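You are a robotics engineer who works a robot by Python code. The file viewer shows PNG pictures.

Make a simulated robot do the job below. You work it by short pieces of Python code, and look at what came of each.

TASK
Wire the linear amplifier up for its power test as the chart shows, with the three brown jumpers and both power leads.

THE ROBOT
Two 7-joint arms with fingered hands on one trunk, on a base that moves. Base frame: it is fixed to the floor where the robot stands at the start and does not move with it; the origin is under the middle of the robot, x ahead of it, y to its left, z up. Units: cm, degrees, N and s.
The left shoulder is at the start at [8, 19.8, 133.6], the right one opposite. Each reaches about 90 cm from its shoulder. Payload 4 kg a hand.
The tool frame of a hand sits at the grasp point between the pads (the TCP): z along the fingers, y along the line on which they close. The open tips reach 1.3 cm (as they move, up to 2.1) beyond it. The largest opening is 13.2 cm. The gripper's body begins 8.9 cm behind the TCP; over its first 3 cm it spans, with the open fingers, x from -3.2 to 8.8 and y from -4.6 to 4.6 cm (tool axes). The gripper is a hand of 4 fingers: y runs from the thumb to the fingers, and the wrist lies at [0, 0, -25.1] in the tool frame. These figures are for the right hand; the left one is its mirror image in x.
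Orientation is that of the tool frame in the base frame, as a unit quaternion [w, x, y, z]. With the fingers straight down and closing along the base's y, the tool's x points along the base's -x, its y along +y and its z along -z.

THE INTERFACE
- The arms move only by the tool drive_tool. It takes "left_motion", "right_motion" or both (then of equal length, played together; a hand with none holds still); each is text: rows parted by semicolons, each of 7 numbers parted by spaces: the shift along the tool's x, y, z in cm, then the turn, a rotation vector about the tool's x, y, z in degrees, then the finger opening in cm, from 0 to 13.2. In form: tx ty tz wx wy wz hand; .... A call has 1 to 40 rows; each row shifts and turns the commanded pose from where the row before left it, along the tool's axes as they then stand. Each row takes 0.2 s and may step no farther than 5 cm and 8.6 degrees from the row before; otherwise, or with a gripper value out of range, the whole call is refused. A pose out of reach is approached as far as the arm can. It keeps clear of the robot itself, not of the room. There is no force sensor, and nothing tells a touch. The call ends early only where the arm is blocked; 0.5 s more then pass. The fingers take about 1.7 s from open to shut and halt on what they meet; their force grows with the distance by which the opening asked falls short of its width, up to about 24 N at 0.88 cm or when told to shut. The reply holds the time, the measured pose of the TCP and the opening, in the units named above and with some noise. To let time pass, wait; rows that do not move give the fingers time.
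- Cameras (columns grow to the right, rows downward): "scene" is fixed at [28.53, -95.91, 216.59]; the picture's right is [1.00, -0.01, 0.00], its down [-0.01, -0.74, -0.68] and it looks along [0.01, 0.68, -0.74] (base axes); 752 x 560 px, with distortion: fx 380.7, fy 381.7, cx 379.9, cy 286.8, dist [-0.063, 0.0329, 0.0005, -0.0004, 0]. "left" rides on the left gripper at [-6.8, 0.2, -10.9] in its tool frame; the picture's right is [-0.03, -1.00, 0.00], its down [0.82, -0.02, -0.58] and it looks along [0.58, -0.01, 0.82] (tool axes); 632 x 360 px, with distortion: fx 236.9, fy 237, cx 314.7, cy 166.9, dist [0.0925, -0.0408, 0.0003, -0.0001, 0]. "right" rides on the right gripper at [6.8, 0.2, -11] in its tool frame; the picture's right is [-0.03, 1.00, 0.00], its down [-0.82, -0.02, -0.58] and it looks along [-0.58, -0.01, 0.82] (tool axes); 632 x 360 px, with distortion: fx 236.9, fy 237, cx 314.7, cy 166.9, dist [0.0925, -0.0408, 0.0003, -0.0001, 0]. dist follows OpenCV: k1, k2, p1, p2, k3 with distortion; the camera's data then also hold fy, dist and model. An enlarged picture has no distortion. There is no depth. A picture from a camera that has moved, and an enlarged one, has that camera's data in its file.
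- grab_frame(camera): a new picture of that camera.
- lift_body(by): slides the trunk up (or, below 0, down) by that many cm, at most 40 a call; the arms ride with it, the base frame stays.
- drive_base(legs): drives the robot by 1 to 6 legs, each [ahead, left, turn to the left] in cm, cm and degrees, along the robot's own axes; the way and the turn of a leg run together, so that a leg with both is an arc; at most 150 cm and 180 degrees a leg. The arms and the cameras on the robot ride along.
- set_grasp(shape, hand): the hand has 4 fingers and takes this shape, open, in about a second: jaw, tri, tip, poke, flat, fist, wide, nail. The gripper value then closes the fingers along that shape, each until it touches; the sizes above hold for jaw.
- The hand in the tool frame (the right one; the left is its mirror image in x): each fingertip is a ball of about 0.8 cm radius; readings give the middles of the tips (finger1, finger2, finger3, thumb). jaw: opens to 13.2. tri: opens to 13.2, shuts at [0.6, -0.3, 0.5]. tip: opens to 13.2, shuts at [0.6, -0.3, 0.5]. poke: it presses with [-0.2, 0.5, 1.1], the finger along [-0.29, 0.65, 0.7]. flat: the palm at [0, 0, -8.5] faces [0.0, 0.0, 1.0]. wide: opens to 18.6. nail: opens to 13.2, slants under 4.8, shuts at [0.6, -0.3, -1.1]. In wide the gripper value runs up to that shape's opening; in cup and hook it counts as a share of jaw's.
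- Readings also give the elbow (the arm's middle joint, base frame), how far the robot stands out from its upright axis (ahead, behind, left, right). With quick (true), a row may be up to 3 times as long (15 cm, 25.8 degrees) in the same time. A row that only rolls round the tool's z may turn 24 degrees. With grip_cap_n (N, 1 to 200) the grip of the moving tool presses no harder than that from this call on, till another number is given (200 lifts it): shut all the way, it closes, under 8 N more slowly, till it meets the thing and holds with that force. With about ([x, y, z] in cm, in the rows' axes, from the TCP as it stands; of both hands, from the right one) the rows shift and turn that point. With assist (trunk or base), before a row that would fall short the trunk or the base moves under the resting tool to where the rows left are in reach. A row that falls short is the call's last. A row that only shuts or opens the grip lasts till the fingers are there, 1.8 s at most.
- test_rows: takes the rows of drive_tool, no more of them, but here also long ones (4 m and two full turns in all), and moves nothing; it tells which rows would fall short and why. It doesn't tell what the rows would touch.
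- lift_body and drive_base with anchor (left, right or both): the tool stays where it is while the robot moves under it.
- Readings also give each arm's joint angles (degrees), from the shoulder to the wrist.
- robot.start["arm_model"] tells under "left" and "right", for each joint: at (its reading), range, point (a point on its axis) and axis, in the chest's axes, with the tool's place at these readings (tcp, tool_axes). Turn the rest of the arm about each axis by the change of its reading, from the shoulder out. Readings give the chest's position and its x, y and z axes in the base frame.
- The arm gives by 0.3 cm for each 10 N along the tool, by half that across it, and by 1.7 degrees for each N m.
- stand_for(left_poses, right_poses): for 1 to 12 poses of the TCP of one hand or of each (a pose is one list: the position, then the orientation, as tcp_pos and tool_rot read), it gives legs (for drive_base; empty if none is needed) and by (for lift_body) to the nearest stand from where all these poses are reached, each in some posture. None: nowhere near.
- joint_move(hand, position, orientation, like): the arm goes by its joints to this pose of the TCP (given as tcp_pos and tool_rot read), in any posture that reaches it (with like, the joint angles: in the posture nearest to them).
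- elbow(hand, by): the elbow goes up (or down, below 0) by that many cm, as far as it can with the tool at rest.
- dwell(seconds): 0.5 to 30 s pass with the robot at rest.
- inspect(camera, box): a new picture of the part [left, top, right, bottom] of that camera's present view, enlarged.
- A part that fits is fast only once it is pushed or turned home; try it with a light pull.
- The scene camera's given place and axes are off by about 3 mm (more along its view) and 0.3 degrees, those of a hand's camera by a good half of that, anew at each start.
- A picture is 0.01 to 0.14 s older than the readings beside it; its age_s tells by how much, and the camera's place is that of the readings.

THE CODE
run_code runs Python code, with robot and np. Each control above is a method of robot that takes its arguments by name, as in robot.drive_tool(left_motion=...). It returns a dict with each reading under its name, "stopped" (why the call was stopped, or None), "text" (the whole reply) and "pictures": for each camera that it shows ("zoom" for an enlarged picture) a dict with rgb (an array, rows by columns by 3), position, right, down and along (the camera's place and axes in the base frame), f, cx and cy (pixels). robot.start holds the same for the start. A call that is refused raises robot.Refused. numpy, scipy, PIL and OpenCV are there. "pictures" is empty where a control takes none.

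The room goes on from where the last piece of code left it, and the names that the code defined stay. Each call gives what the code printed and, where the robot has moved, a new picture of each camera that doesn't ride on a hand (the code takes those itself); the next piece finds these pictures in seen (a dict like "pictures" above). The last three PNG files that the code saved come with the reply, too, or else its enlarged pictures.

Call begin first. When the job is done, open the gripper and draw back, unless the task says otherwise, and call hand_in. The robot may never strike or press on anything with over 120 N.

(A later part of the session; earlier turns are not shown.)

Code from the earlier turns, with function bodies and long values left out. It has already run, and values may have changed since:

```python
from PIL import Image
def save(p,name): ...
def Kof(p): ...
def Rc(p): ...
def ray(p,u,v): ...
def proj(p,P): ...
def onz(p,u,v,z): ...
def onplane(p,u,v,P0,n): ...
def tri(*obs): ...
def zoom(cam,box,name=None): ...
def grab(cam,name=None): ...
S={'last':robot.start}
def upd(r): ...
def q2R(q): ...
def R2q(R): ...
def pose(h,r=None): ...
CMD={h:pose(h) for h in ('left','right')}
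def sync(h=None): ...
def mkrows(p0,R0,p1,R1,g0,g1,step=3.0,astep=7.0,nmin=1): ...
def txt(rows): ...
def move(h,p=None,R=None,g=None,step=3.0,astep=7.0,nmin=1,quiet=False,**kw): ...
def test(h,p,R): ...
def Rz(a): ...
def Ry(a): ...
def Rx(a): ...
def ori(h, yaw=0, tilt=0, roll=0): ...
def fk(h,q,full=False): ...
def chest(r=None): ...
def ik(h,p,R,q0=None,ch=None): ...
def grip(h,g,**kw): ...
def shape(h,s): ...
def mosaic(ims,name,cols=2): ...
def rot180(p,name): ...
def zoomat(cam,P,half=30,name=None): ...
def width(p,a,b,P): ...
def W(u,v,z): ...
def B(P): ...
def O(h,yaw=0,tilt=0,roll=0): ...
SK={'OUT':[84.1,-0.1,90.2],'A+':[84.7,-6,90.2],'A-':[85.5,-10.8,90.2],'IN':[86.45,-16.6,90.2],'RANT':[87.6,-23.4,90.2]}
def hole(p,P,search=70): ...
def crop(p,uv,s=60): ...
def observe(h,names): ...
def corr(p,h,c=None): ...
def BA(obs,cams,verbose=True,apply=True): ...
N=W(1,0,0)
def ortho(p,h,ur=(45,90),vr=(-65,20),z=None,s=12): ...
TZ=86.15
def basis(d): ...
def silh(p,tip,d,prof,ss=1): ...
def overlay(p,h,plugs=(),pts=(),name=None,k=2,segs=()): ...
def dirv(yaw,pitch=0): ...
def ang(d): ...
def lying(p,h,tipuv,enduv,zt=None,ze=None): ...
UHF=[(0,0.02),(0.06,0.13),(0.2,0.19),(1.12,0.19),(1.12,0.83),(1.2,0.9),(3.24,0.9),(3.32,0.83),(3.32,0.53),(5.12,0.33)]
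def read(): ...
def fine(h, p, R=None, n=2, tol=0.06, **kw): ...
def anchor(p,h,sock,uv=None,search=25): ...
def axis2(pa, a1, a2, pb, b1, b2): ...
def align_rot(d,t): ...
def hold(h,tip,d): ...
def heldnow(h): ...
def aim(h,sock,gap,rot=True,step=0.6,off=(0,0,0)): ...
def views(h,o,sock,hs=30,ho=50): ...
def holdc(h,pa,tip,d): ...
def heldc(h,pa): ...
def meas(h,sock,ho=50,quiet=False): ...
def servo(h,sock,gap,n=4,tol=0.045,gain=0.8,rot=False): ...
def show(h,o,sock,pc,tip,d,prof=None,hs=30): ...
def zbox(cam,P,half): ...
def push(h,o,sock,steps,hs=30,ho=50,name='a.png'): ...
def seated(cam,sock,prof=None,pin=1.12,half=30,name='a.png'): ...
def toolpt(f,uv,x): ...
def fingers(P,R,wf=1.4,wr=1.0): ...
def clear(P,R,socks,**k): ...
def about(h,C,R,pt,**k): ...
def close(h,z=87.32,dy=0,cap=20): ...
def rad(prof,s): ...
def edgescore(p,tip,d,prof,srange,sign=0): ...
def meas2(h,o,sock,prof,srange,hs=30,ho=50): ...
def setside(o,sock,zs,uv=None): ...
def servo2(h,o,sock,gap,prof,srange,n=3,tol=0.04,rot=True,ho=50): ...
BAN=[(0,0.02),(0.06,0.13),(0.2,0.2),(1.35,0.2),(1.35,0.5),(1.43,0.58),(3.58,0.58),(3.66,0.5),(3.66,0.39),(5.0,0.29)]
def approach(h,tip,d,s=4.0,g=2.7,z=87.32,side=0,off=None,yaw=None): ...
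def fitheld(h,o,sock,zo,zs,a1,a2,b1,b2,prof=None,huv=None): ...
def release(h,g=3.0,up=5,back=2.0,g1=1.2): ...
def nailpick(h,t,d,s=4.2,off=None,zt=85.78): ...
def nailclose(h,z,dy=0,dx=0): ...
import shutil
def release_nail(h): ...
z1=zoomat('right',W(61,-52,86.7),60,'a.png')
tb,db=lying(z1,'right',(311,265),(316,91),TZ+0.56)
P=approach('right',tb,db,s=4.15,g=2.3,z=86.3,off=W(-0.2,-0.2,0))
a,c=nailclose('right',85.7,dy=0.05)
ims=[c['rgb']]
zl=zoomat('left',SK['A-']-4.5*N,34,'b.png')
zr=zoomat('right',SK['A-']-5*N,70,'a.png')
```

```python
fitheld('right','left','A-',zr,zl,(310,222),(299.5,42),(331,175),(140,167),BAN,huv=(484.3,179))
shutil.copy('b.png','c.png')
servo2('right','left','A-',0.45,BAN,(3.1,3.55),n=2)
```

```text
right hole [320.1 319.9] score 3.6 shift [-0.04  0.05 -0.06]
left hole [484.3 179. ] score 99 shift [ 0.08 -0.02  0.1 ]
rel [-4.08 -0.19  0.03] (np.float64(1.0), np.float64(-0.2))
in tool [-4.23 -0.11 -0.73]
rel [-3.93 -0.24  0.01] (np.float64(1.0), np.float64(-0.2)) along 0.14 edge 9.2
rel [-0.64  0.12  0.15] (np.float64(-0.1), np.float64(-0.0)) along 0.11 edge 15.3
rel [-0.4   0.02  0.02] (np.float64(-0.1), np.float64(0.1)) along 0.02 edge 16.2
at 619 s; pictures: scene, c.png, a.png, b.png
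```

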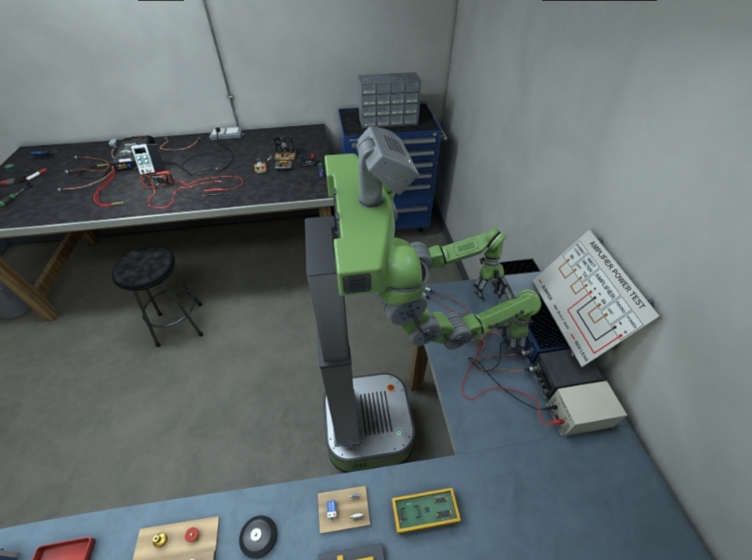

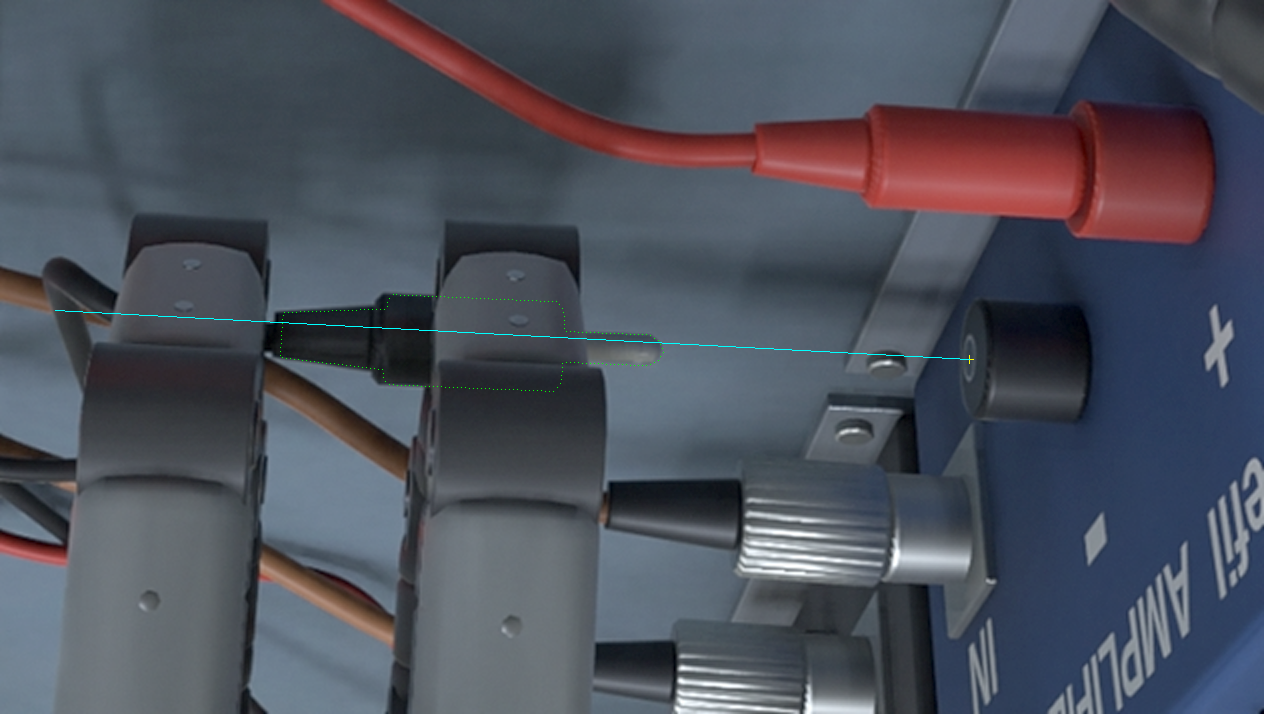

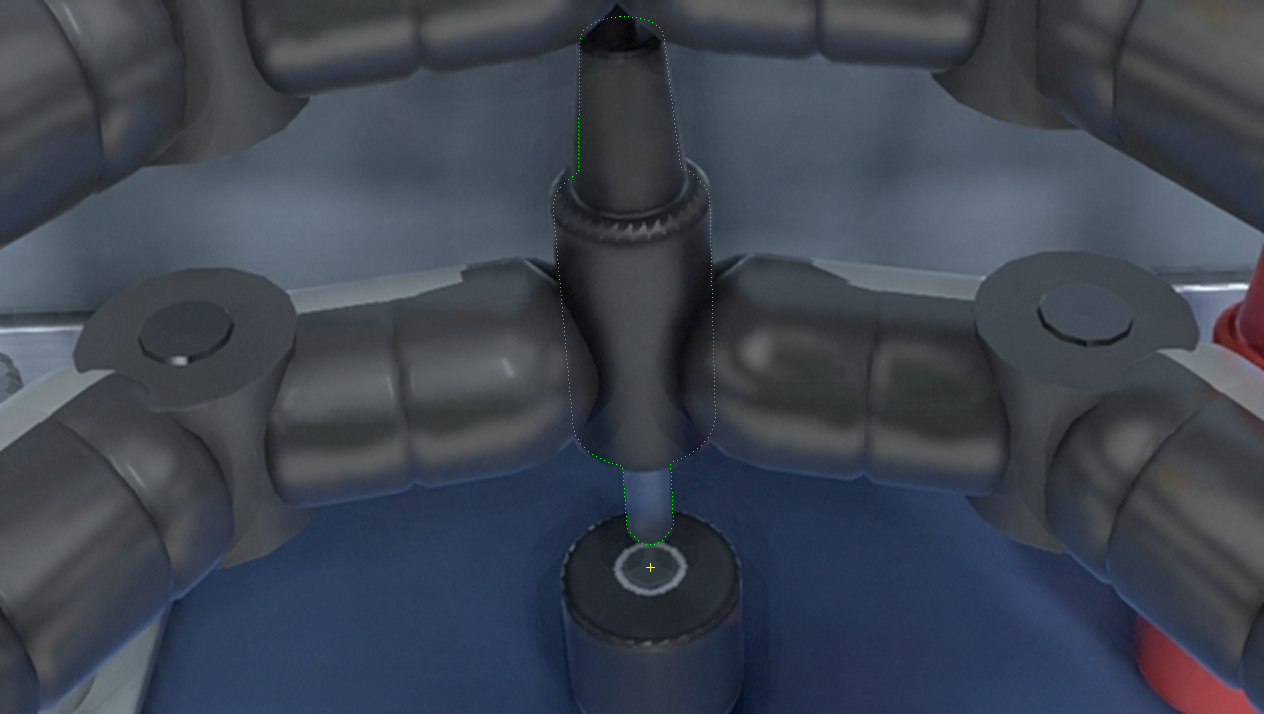

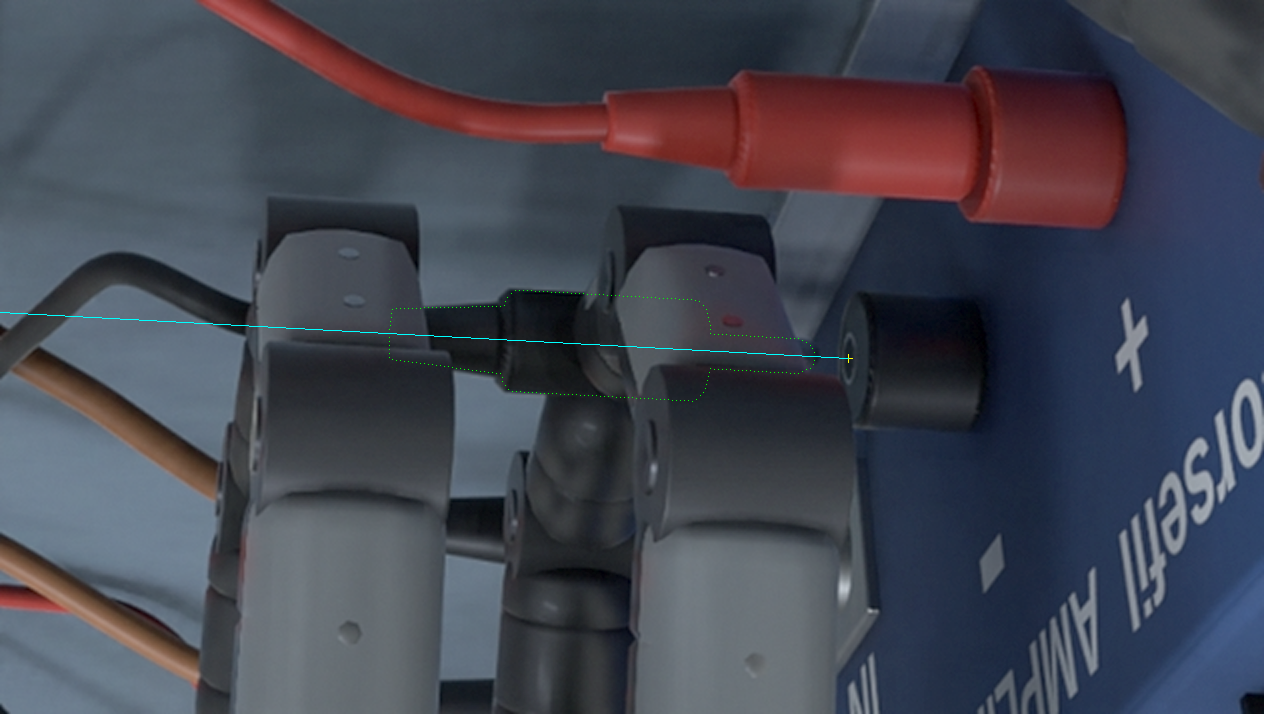

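```python
push('right','left','A-',[0.55,0.5,0.5])
```

```text
0.55 cmd-meas [ 0.23  0.16 -0.11] tcp [-4.11  0.35 -0.81] [[1.86, 0.58, -1.14], [-1.7, 0.96, -1.23], [-1.75, -1.12, -1.19], [1.8, -0.83, -1.11]]
0.5 cmd-meas [ 0.12  0.33 -0.14] tcp [-3.5   0.18 -0.78] [[1.86, 0.58, -1.14], [-1.7, 0.96, -1.23], [-1.75, -1.12, -1.19], [1.8, -0.83, -1.11]]
0.5 cmd-meas [ 0.37  0.22 -0.08] tcp [-3.25  0.28 -0.84] [[1.86, 0.58, -1.14], [-1.7, 0.96, -1.23], [-1.75, -1.12, -1.19], [1.8, -0.83, -1.11]]
at 624 s; pictures: scene, a.png
```

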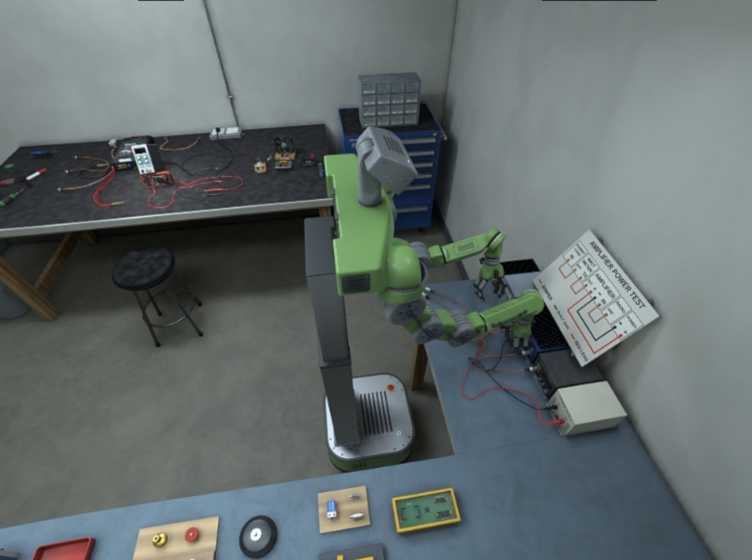

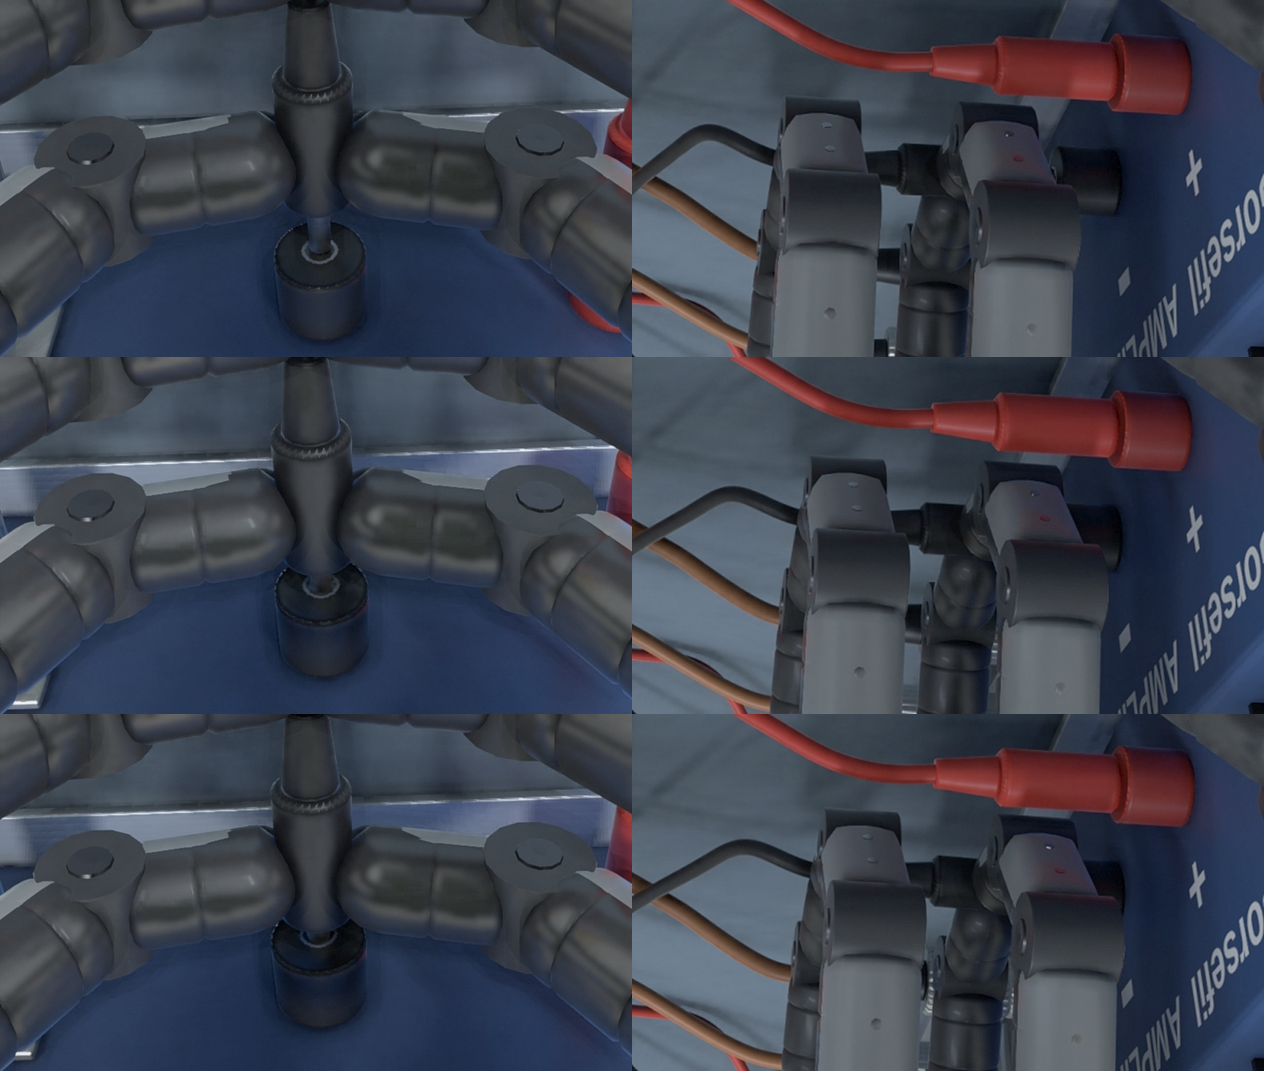

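```python
push('right','left','A-',[0.5,0.35,-0.75])
```

```text
0.5 cmd-meas [ 0.47  0.35 -0.12] tcp [-2.85  0.15 -0.8 ] [[1.83, 0.53, -1.04], [-1.7, 0.96, -1.23], [-1.75, -1.12, -1.19], [1.8, -0.83, -1.11]]
0.35 cmd-meas [ 0.76  0.26 -0.12] tcp [-2.79  0.25 -0.8 ] [[1.83, 0.53, -1.04], [-1.7, 0.96, -1.23], [-1.75, -1.12, -1.19], [1.8, -0.83, -1.11]]
-0.75 cmd-meas [ 0.06  0.34 -0.15] tcp [-2.84  0.16 -0.77] [[1.83, 0.53, -1.04], [-1.7, 0.96, -1.23], [-1.75, -1.12, -1.19], [1.8, -0.83, -1.11]]
at 629 s; pictures: scene, a.png
```

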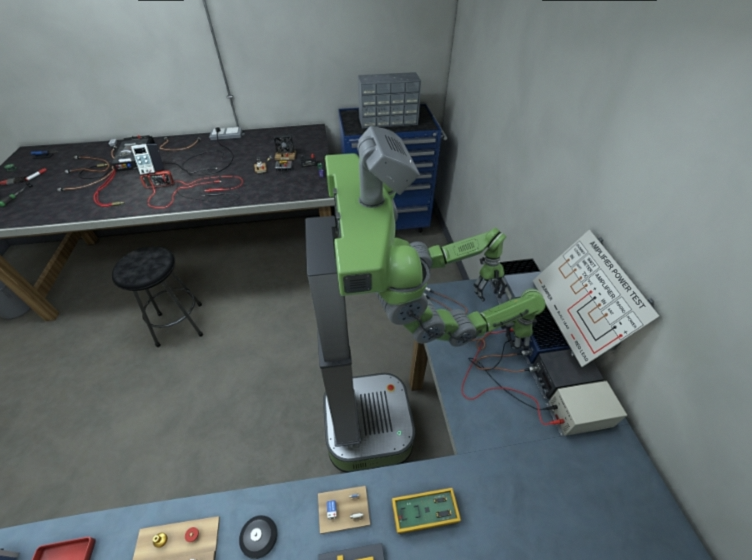

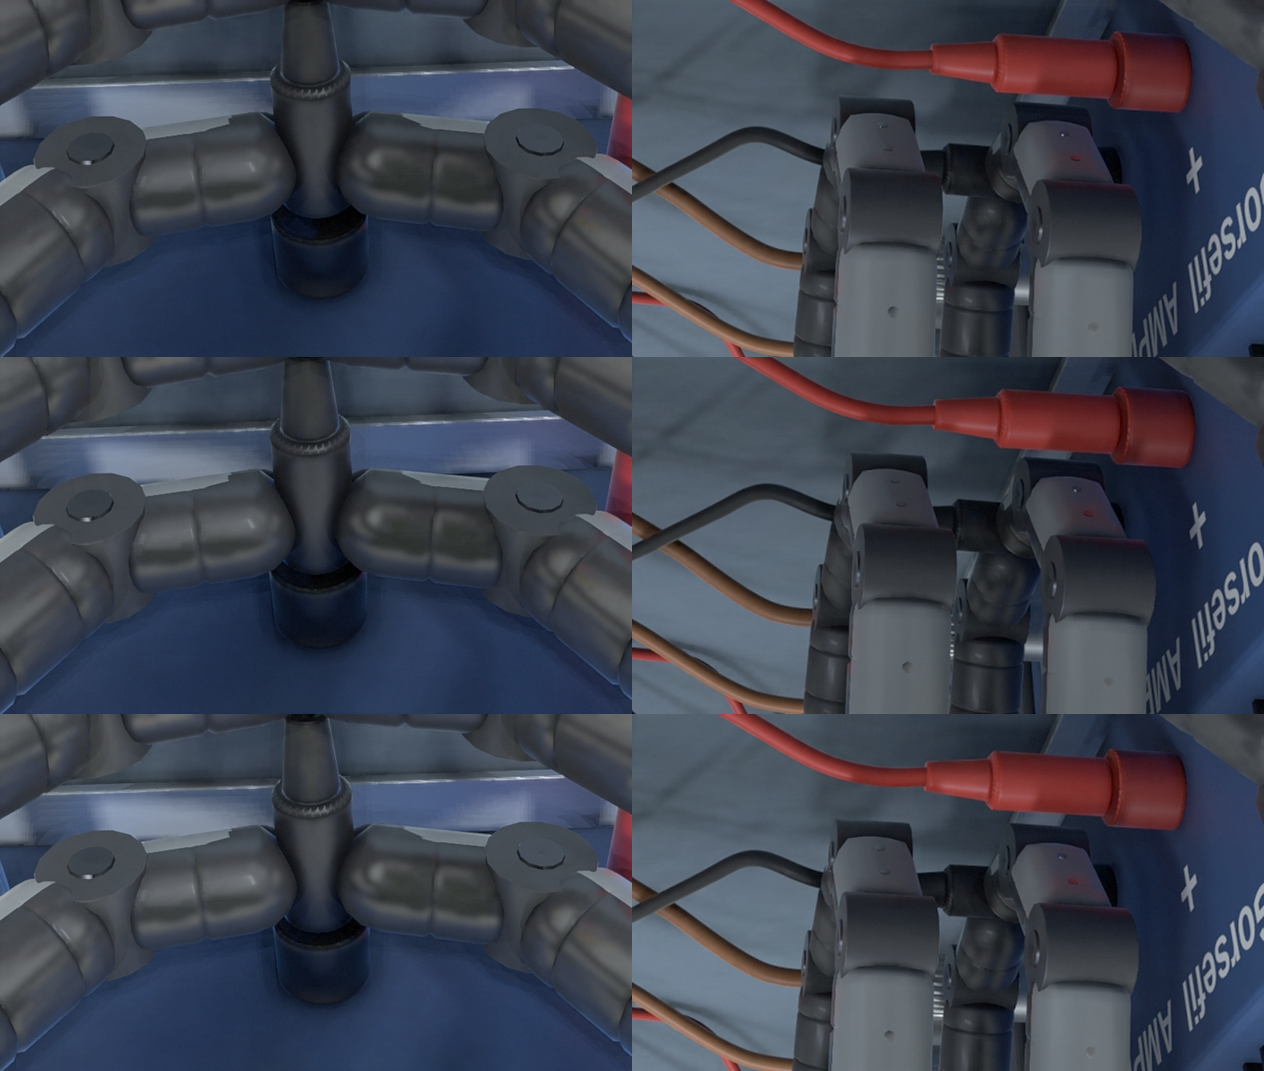

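```python
move('right',CMD['right'][0]+0.3*N,step=0.15,quiet=True)
release_nail('right')
seated('left','A-',BAN,1.35,name='b.png')
move('right',W(68,-42,104),O('right',0,0));shape('right','jaw')
move('left',W(70,0,104),O('left',-50,5))
move('left',W(62,-10,100),O('left',0,0),g=13.2);read()
f2=grab('left');print(S['last']['left_joint angles'],S['last']['left_elbow'])
Image.fromarray(ortho(f2,'left',ur=(52,88),vr=(-35,15),s=20)).save('a.png')
z1=zoomat('left',W(62,-14,87),50,'c.png')
```

```text
right width 1.04 tips [[1.79, 1.25, -1.05], [-1.81, 1.28, -1.18], [-1.72, -1.36, -1.07], [1.78, -1.33, -1.15]]
right width 1.62 tips [[1.85, 1.69, -1.12], [-1.77, 1.64, -1.03], [-1.82, -1.69, -1.16], [1.78, -1.75, -1.04]]
right at [ 73.03 -32.3  104.16] err [-0.27 -0.43  0.16] rot err [ 0.11  0.01 -0.05] w 1.64 t 637.9
left at [ 69.04  10.07 104.02] err [-0.24  0.09  0.02] rot err [ 0.04 -0.41 -0.06] w 5.97 t 640.6
left at [62.56 -0.97 99.9 ] err [-0.23  0.08 -0.1 ] rot err [ 0.02 -0.23  0.18] w 13.18 t 642.9
[-25.4, -20.9, 52.7, 86.8, 104.7, 165.0, 40.2] [35.38, 7.54, 113.64]
at 643 s; pictures: scene, b.png, a.png, c.png
```

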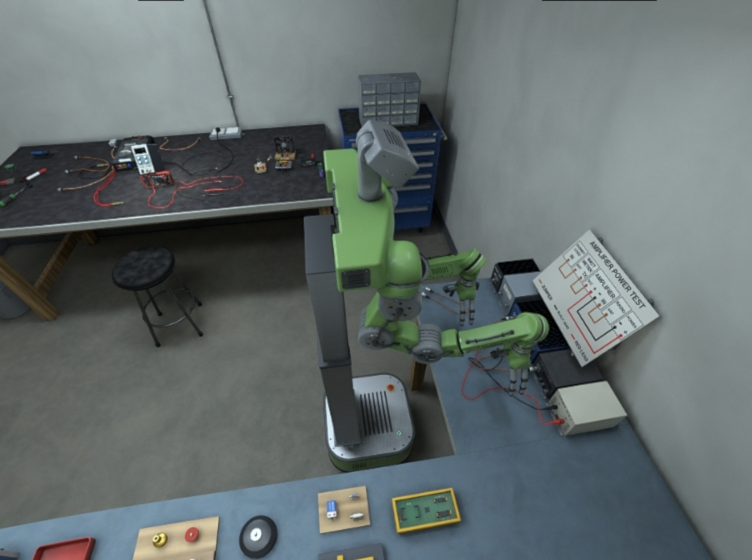

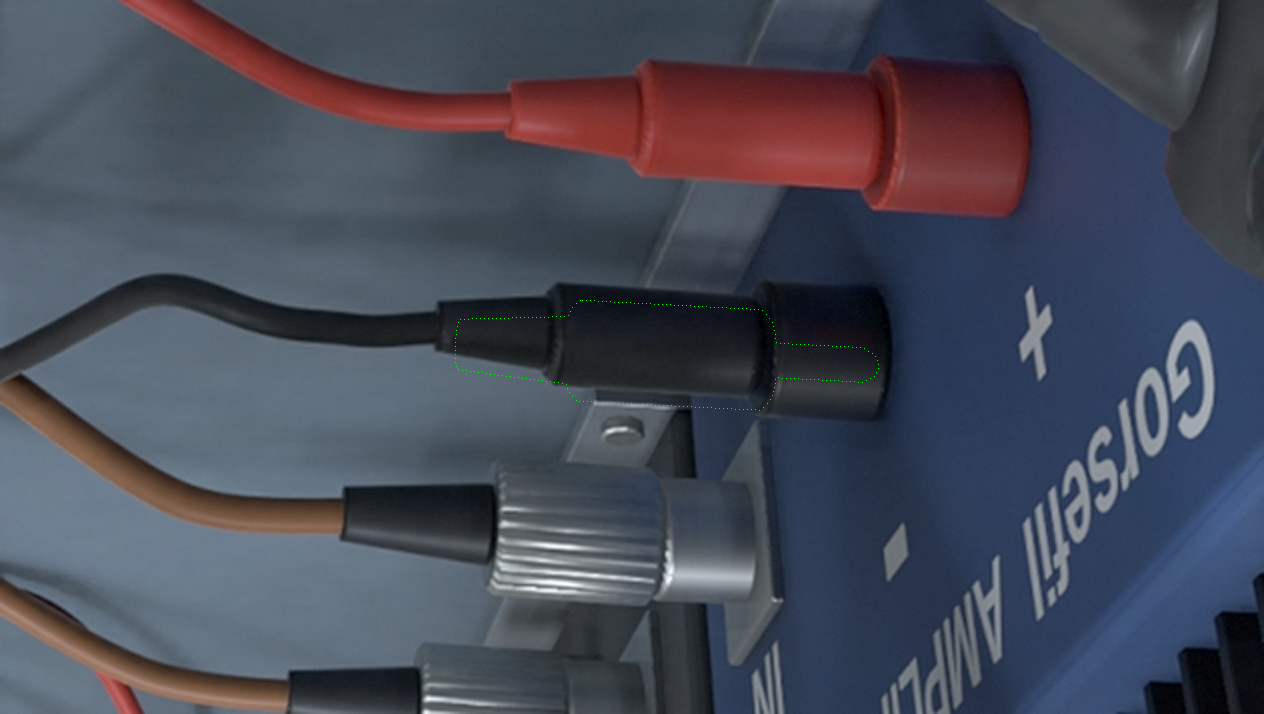

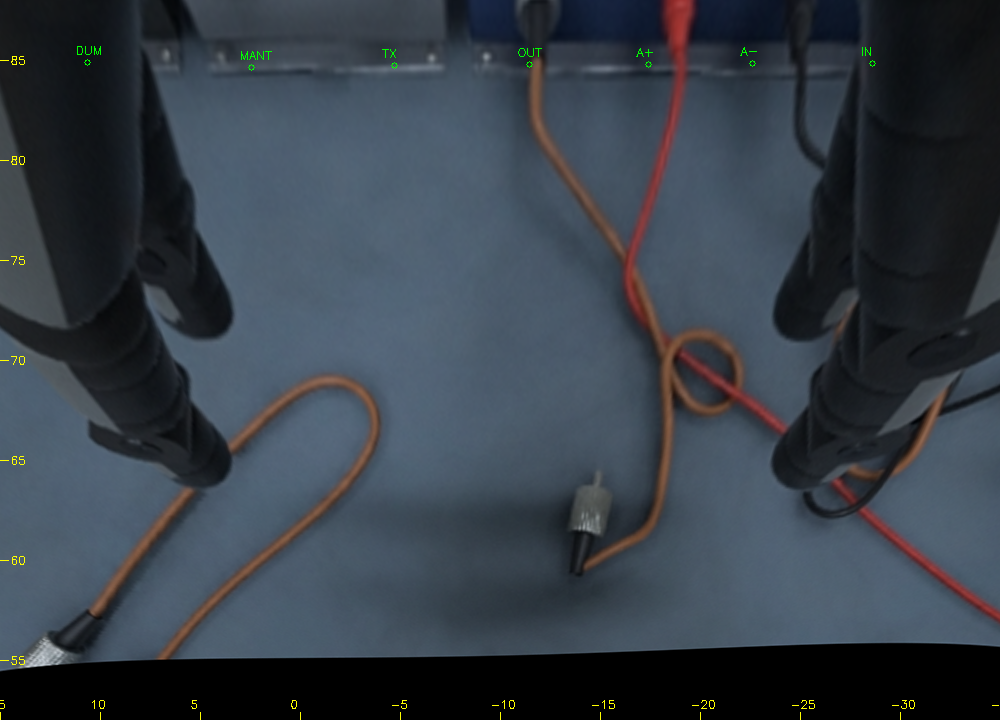

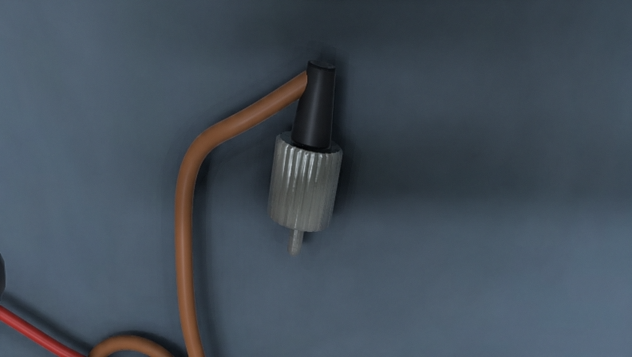

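```python
t2,d2=lying(z1,'left',(295,254),(321,65))
print(test('right',W(77.5,-25,96),O('right',85,18)))
move('left',W(61,-13.5,93),O('left',-13,0),g=2.8)
P=approach('left',t2,d2,s=3.75,g=2.7,z=87.9,off=W(-0.15,0.1,0))
for z in (87.7,87.55,87.4):
    P[2]=z;move('left',P,quiet=True);print(z,round(pose('left')[0][2]-z,2))
zoomat('left',pose('left')[0],70,'a.png');print(S['last']['left_joint angles'],S['last']['left_elbow'])
```

```text
tip [ 64.24 -14.75  87.07] len 5.14 yaw,pitch (np.float64(-12.4), np.float64(0.0))
every row is in reach
right fingertips at the last pose, as now bent (base frame): [[72.8, -16.0, 95.0], [72.6, -12.6, 96.2], [87.4, -11.8, 96.2], [87.6, -15.2, 95.1]]
left at [62.13 -4.7  93.03] err [-0.17 -0.04  0.03] rot err [-0.   -0.11  0.1 ] w 8.16 t 644.5
left width 2.5 tips [[-1.75, 1.85, 0.52], [1.83, 1.88, 0.51], [1.88, -1.86, 0.52], [-1.78, -2.16, 0.65]]
left at [62.05 -5.26 87.87] err [-0.06 -0.03 -0.03] rot err [-0.   -0.11  0.07] w 2.54 t 647.9
[[-1.77, 2.12, 0.53], [1.89, 2.11, 0.5], [1.81, -2.17, 0.47], [-1.78, -2.16, 0.65]]
87.7 0.01
87.55 -0.06
87.4 0.05
[-32.1, -10.4, 26.7, 87.4, 132.9, 130.1, 62.7] [34.16, 7.24, 108.87]
at 650 s; pictures: scene, a.png
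```

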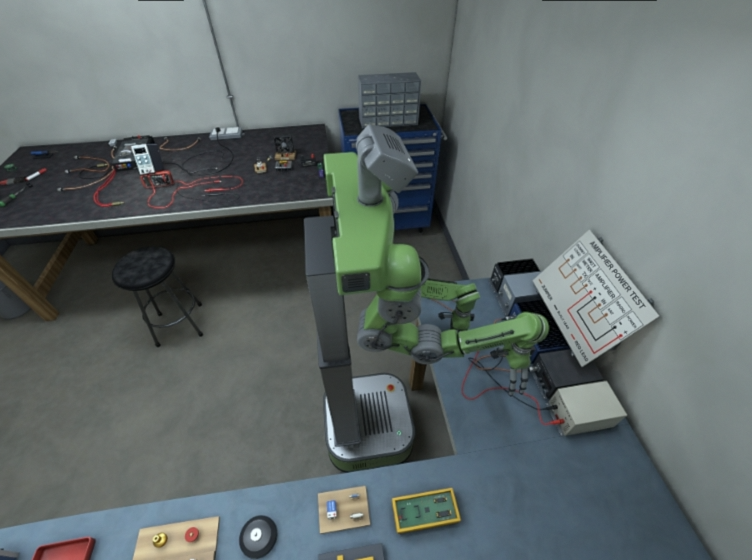

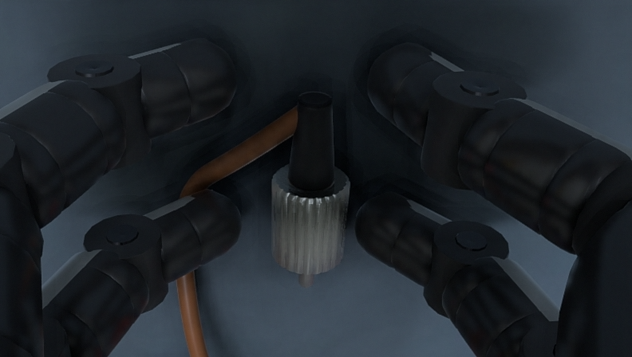

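```python
close('left',z=87.45,cap=14)
ims=[zoomat('left',pose('left')[0],80)['rgb']]
move('left',CMD['left'][0]+[0,0,4.5],step=0.6);print(S['last']['left_fingertips'])
ims.append(zoomat('left',pose('left')[0],80)['rgb'])
move('left',W(67,-8,92),O('left',15,0),step=0.7,astep=4)
ims.append(zoomat('left',pose('left')[0],80)['rgb'])
move('left',W(75,-5,91),O('left',25,0),step=0.7,astep=4);print(S['last']['left_fingertips'])
ims.append(grab('left')['rgb'])
mosaic([(255*(i/255.)**0.75).astype(np.uint8) for i in ims],'a.png')
```

```text
left at [62.19 -5.16 87.47] err [0.08 0.07 0.02] rot err [-0.12 -0.11  0.07] w 2.57 t 650.6
left width 0.72 tips [[-1.81, 1.09, 0.51], [1.81, 1.48, 0.57], [1.8, -1.54, 0.54], [-1.7, -1.04, 0.5]]
left width 0.35 tips [[-1.83, 0.55, 0.28], [1.78, 1.28, 0.51], [1.81, -1.51, 0.52], [-1.95, -0.34, 0.41]]
left at [62.04 -5.21 91.8 ] err [-0.07  0.02 -0.15] rot err [-0.12 -0.11  0.07] w 0.42 t 654.6
[[-1.83, 0.55, 0.28], [1.78, 1.28, 0.51], [1.81, -1.51, 0.52], [-1.95, -0.34, 0.41]]
left at [67.18  1.7  92.14] err [-0.28  0.06  0.14] rot err [0.11 0.02 0.12] w 0.42 t 657.7
left at [75.11  5.74 90.84] err [ 0.16 -0.01 -0.16] rot err [-0.11 -0.03 -0.21] w 0.42 t 660.6
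[[-1.83, 0.55, 0.28], [1.78, 1.28, 0.51], [1.81, -1.51, 0.52], [-1.95, -0.34, 0.41]]
at 661 s; pictures: scene, a.png
```

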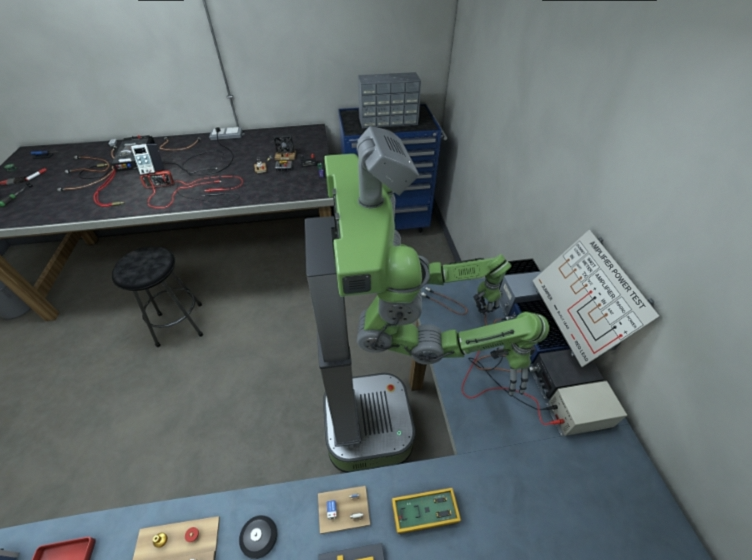

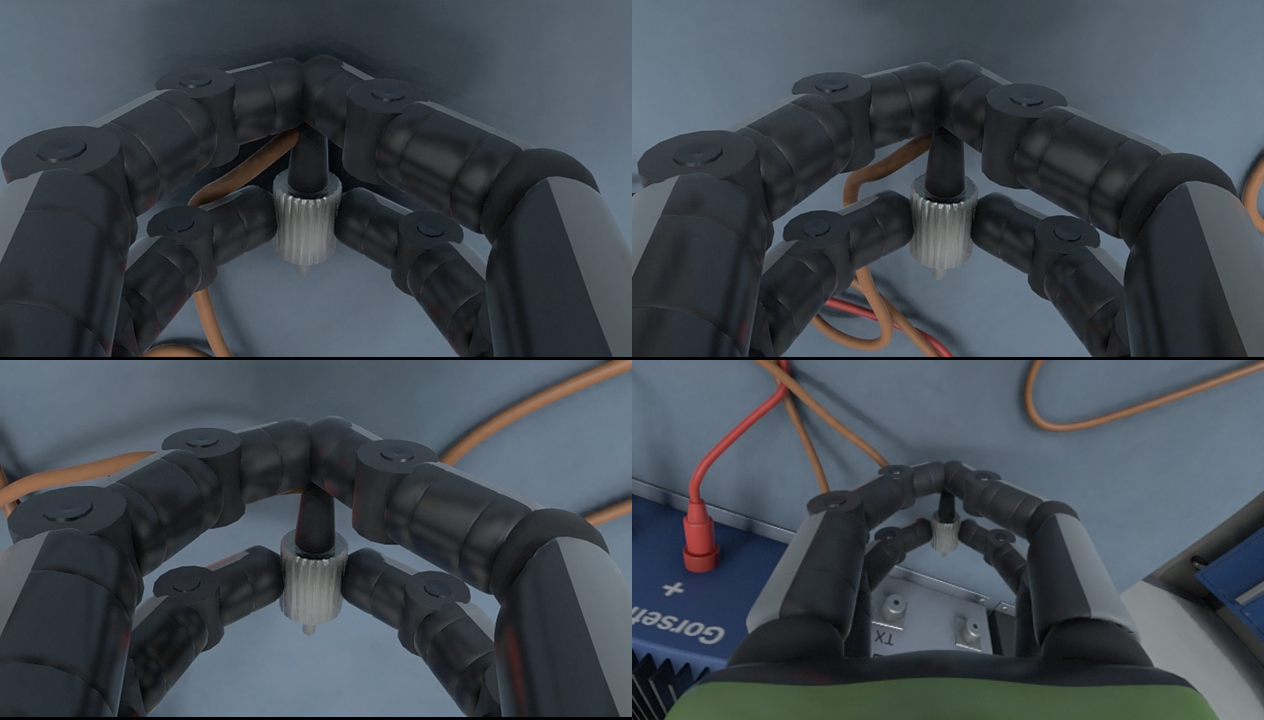

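```python
move('left',SK['TX']+W(-7.8,0,0.5),O('left',0,0),step=0.6,astep=4);read()
grip('left',0,grip_cap_n=20)
grip('right',6)
move('right',W(74,-32,103),O('right',85,10))
move('right',W(77.5,-25,96.5),O('right',85,18));read();print(S['last']['right_joint angles'],S['last']['left_fingertips'])
zs=zoomat('right',SK['TX']-4.5*N,34,'b.png')
zo=zoomat('left',SK['TX']-5*N,70,'a.png')
```

```text
left at [76.85  6.34 90.6 ] err [ 0.02  0.02 -0.03] rot err [0.34 0.02 0.18] w 0.42 t 662.4
left width 0.33 tips [[-1.77, 0.44, 0.28], [1.78, 1.28, 0.51], [1.81, -1.51, 0.52], [-1.95, -0.34, 0.41]]
right width 5.74 tips [[1.84, 3.49, 0.5], [-1.83, 3.57, 0.52], [-1.8, -3.55, 0.47], [1.88, -3.77, 0.54]]
right at [ 77.74 -21.54 103.13] err [-0.07 -0.42  0.13] rot err [-0.02  0.28  0.08] w 5.98 t 668.7
right at [ 80.05 -14.03  96.59] err [-0.22 -0.34  0.09] rot err [-0.03  0.25 -0.13] w 5.98 t 669.9
[-2.0, -2.5, 60.0, 45.9, 154.2, 125.2, -33.1] [[-1.77, 0.44, 0.28], [1.78, 1.28, 0.51], [1.81, -1.51, 0.52], [-1.95, -0.34, 0.41]]
at 670 s; pictures: scene, b.png, a.png
```

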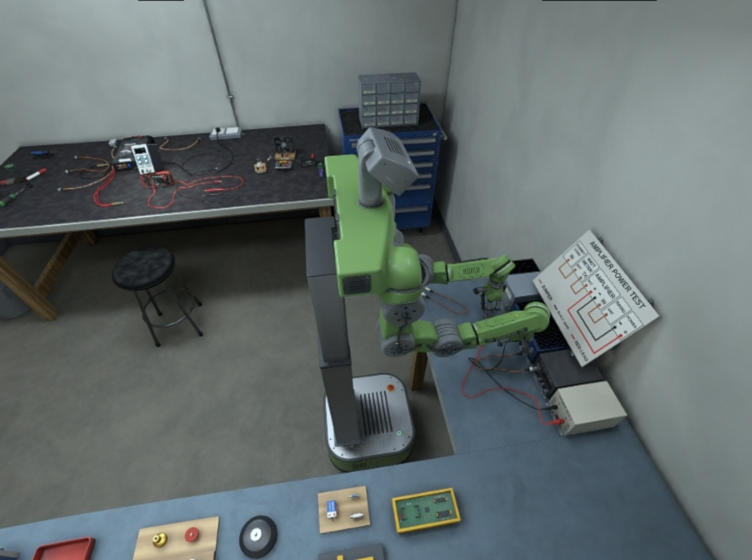

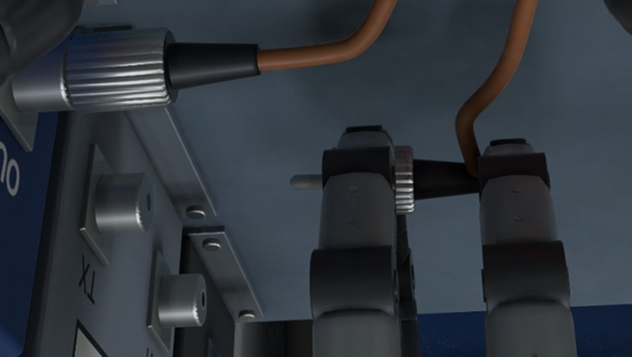

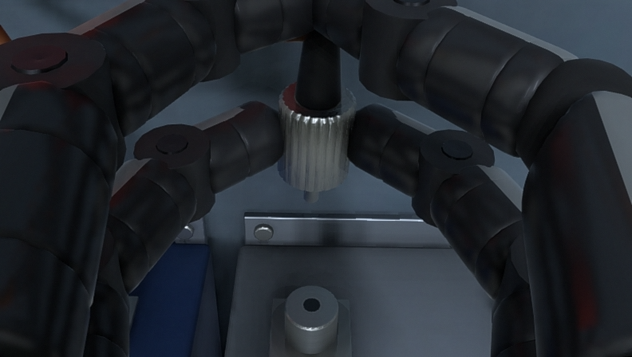

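```python
fitheld('left','right','TX',zo,zs,(311.5,203),(321,45),(290,182),(450,178.7),UHF,huv=(149,202))
shutil.copy('b.png','c.png')
servo2('left','right','TX',0.45,UHF,(3.6,4.2),n=3)
```

```text
left hole [311.3 304.4] score 4.1 shift [0.11 0.05 0.14]
right hole [149 202] score 99 shift [-0.01 -0.04 -0.09]
rel [-3.82 -0.07 -0.32] (np.float64(-1.3), np.float64(-1.5))
in tool [3.96 0.12 0.79]
rel [-4.16 -0.12 -0.29] (np.float64(-1.3), np.float64(-1.5)) along -0.29 edge 12.9
rel [-0.32  0.06  0.04] (np.float64(-0.3), np.float64(-0.1)) along 0.03 edge 15.3
rel [-0.38  0.05  0.05] (np.float64(-0.3), np.float64(0.1)) along -0.06 edge 15.5
rel [-0.48 -0.05 -0.05] (np.float64(-0.3), np.float64(0.0)) along -0.02 edge 14.9
at 675 s; pictures: scene, c.png, a.png, b.png
```

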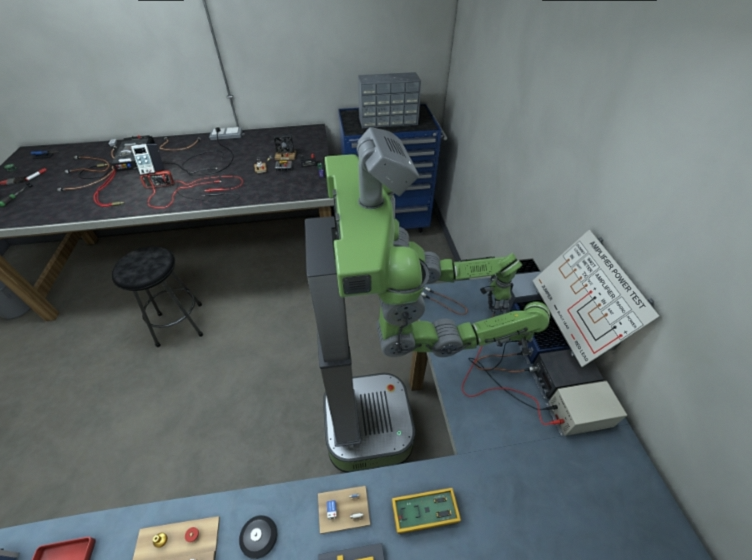

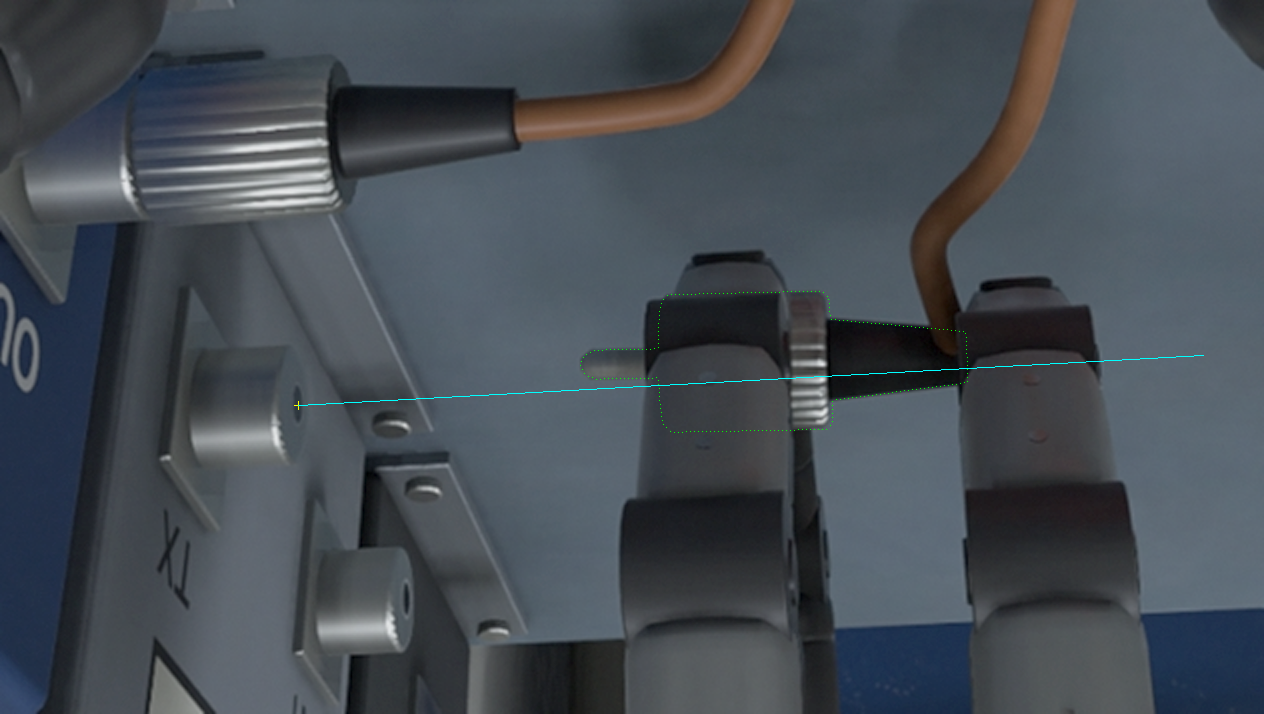

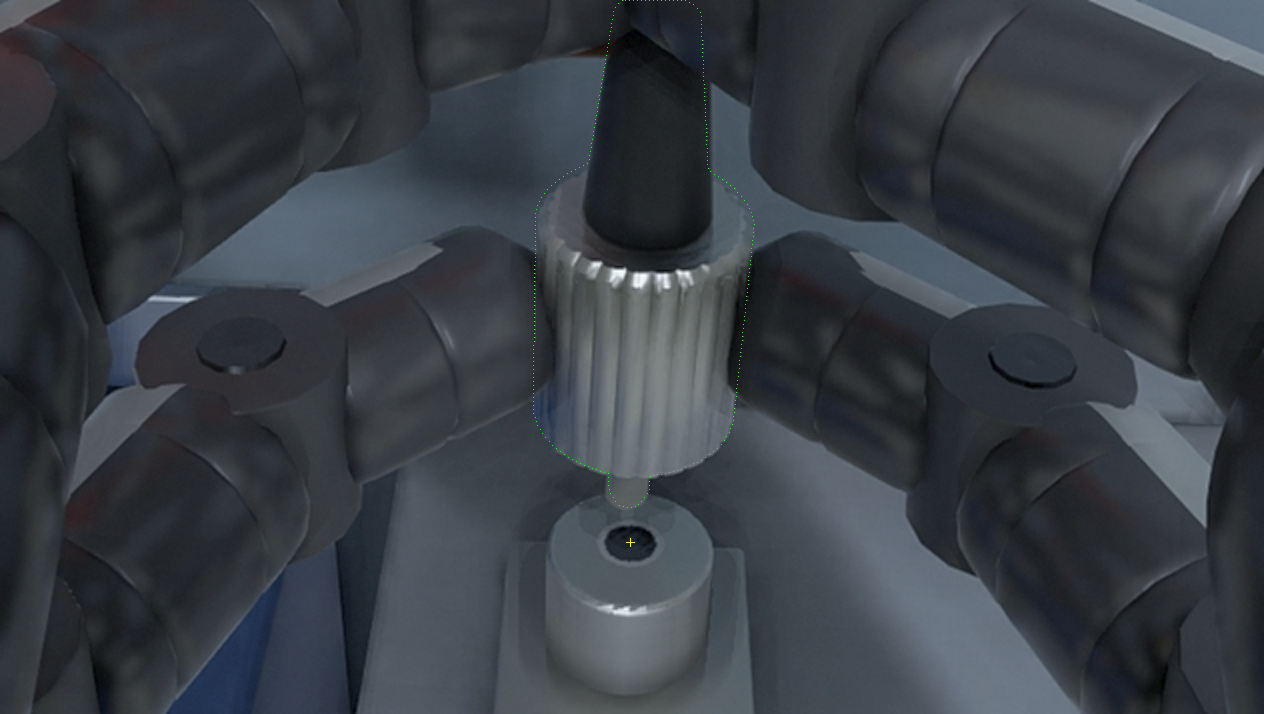

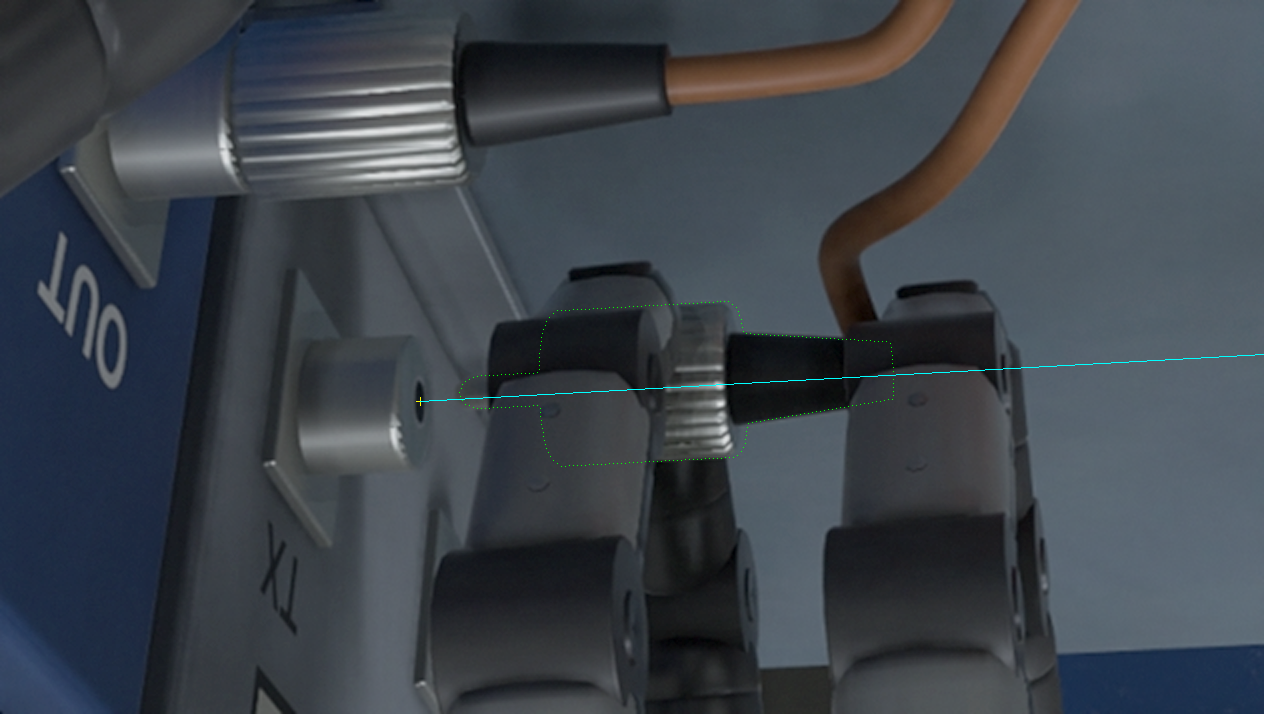

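```python
move('left',CMD['left'][0]+W(0.1,0.03,0.03),quiet=True)
push('left','right','TX',[0.55,0.4,0.4])
```

```text
0.55 cmd-meas [-0.   -0.1   0.05] tcp [-3.66  0.07  0.59] [[-1.77, 0.44, 0.28], [1.78, 1.28, 0.51], [1.81, -1.51, 0.52], [-1.92, -0.27, 0.26]]
0.4 cmd-meas [ 0.36 -0.09  0.1 ] tcp [-3.62  0.06  0.54] [[-1.77, 0.44, 0.28], [1.78, 1.28, 0.51], [1.81, -1.51, 0.52], [-1.92, -0.27, 0.26]]
0.4 cmd-meas [ 0.34 -0.11  0.16] tcp [-3.2   0.08  0.48] [[-1.77, 0.44, 0.28], [1.78, 1.28, 0.51], [1.81, -1.51, 0.52], [-1.92, -0.27, 0.26]]
at 680 s; pictures: scene, a.png
```

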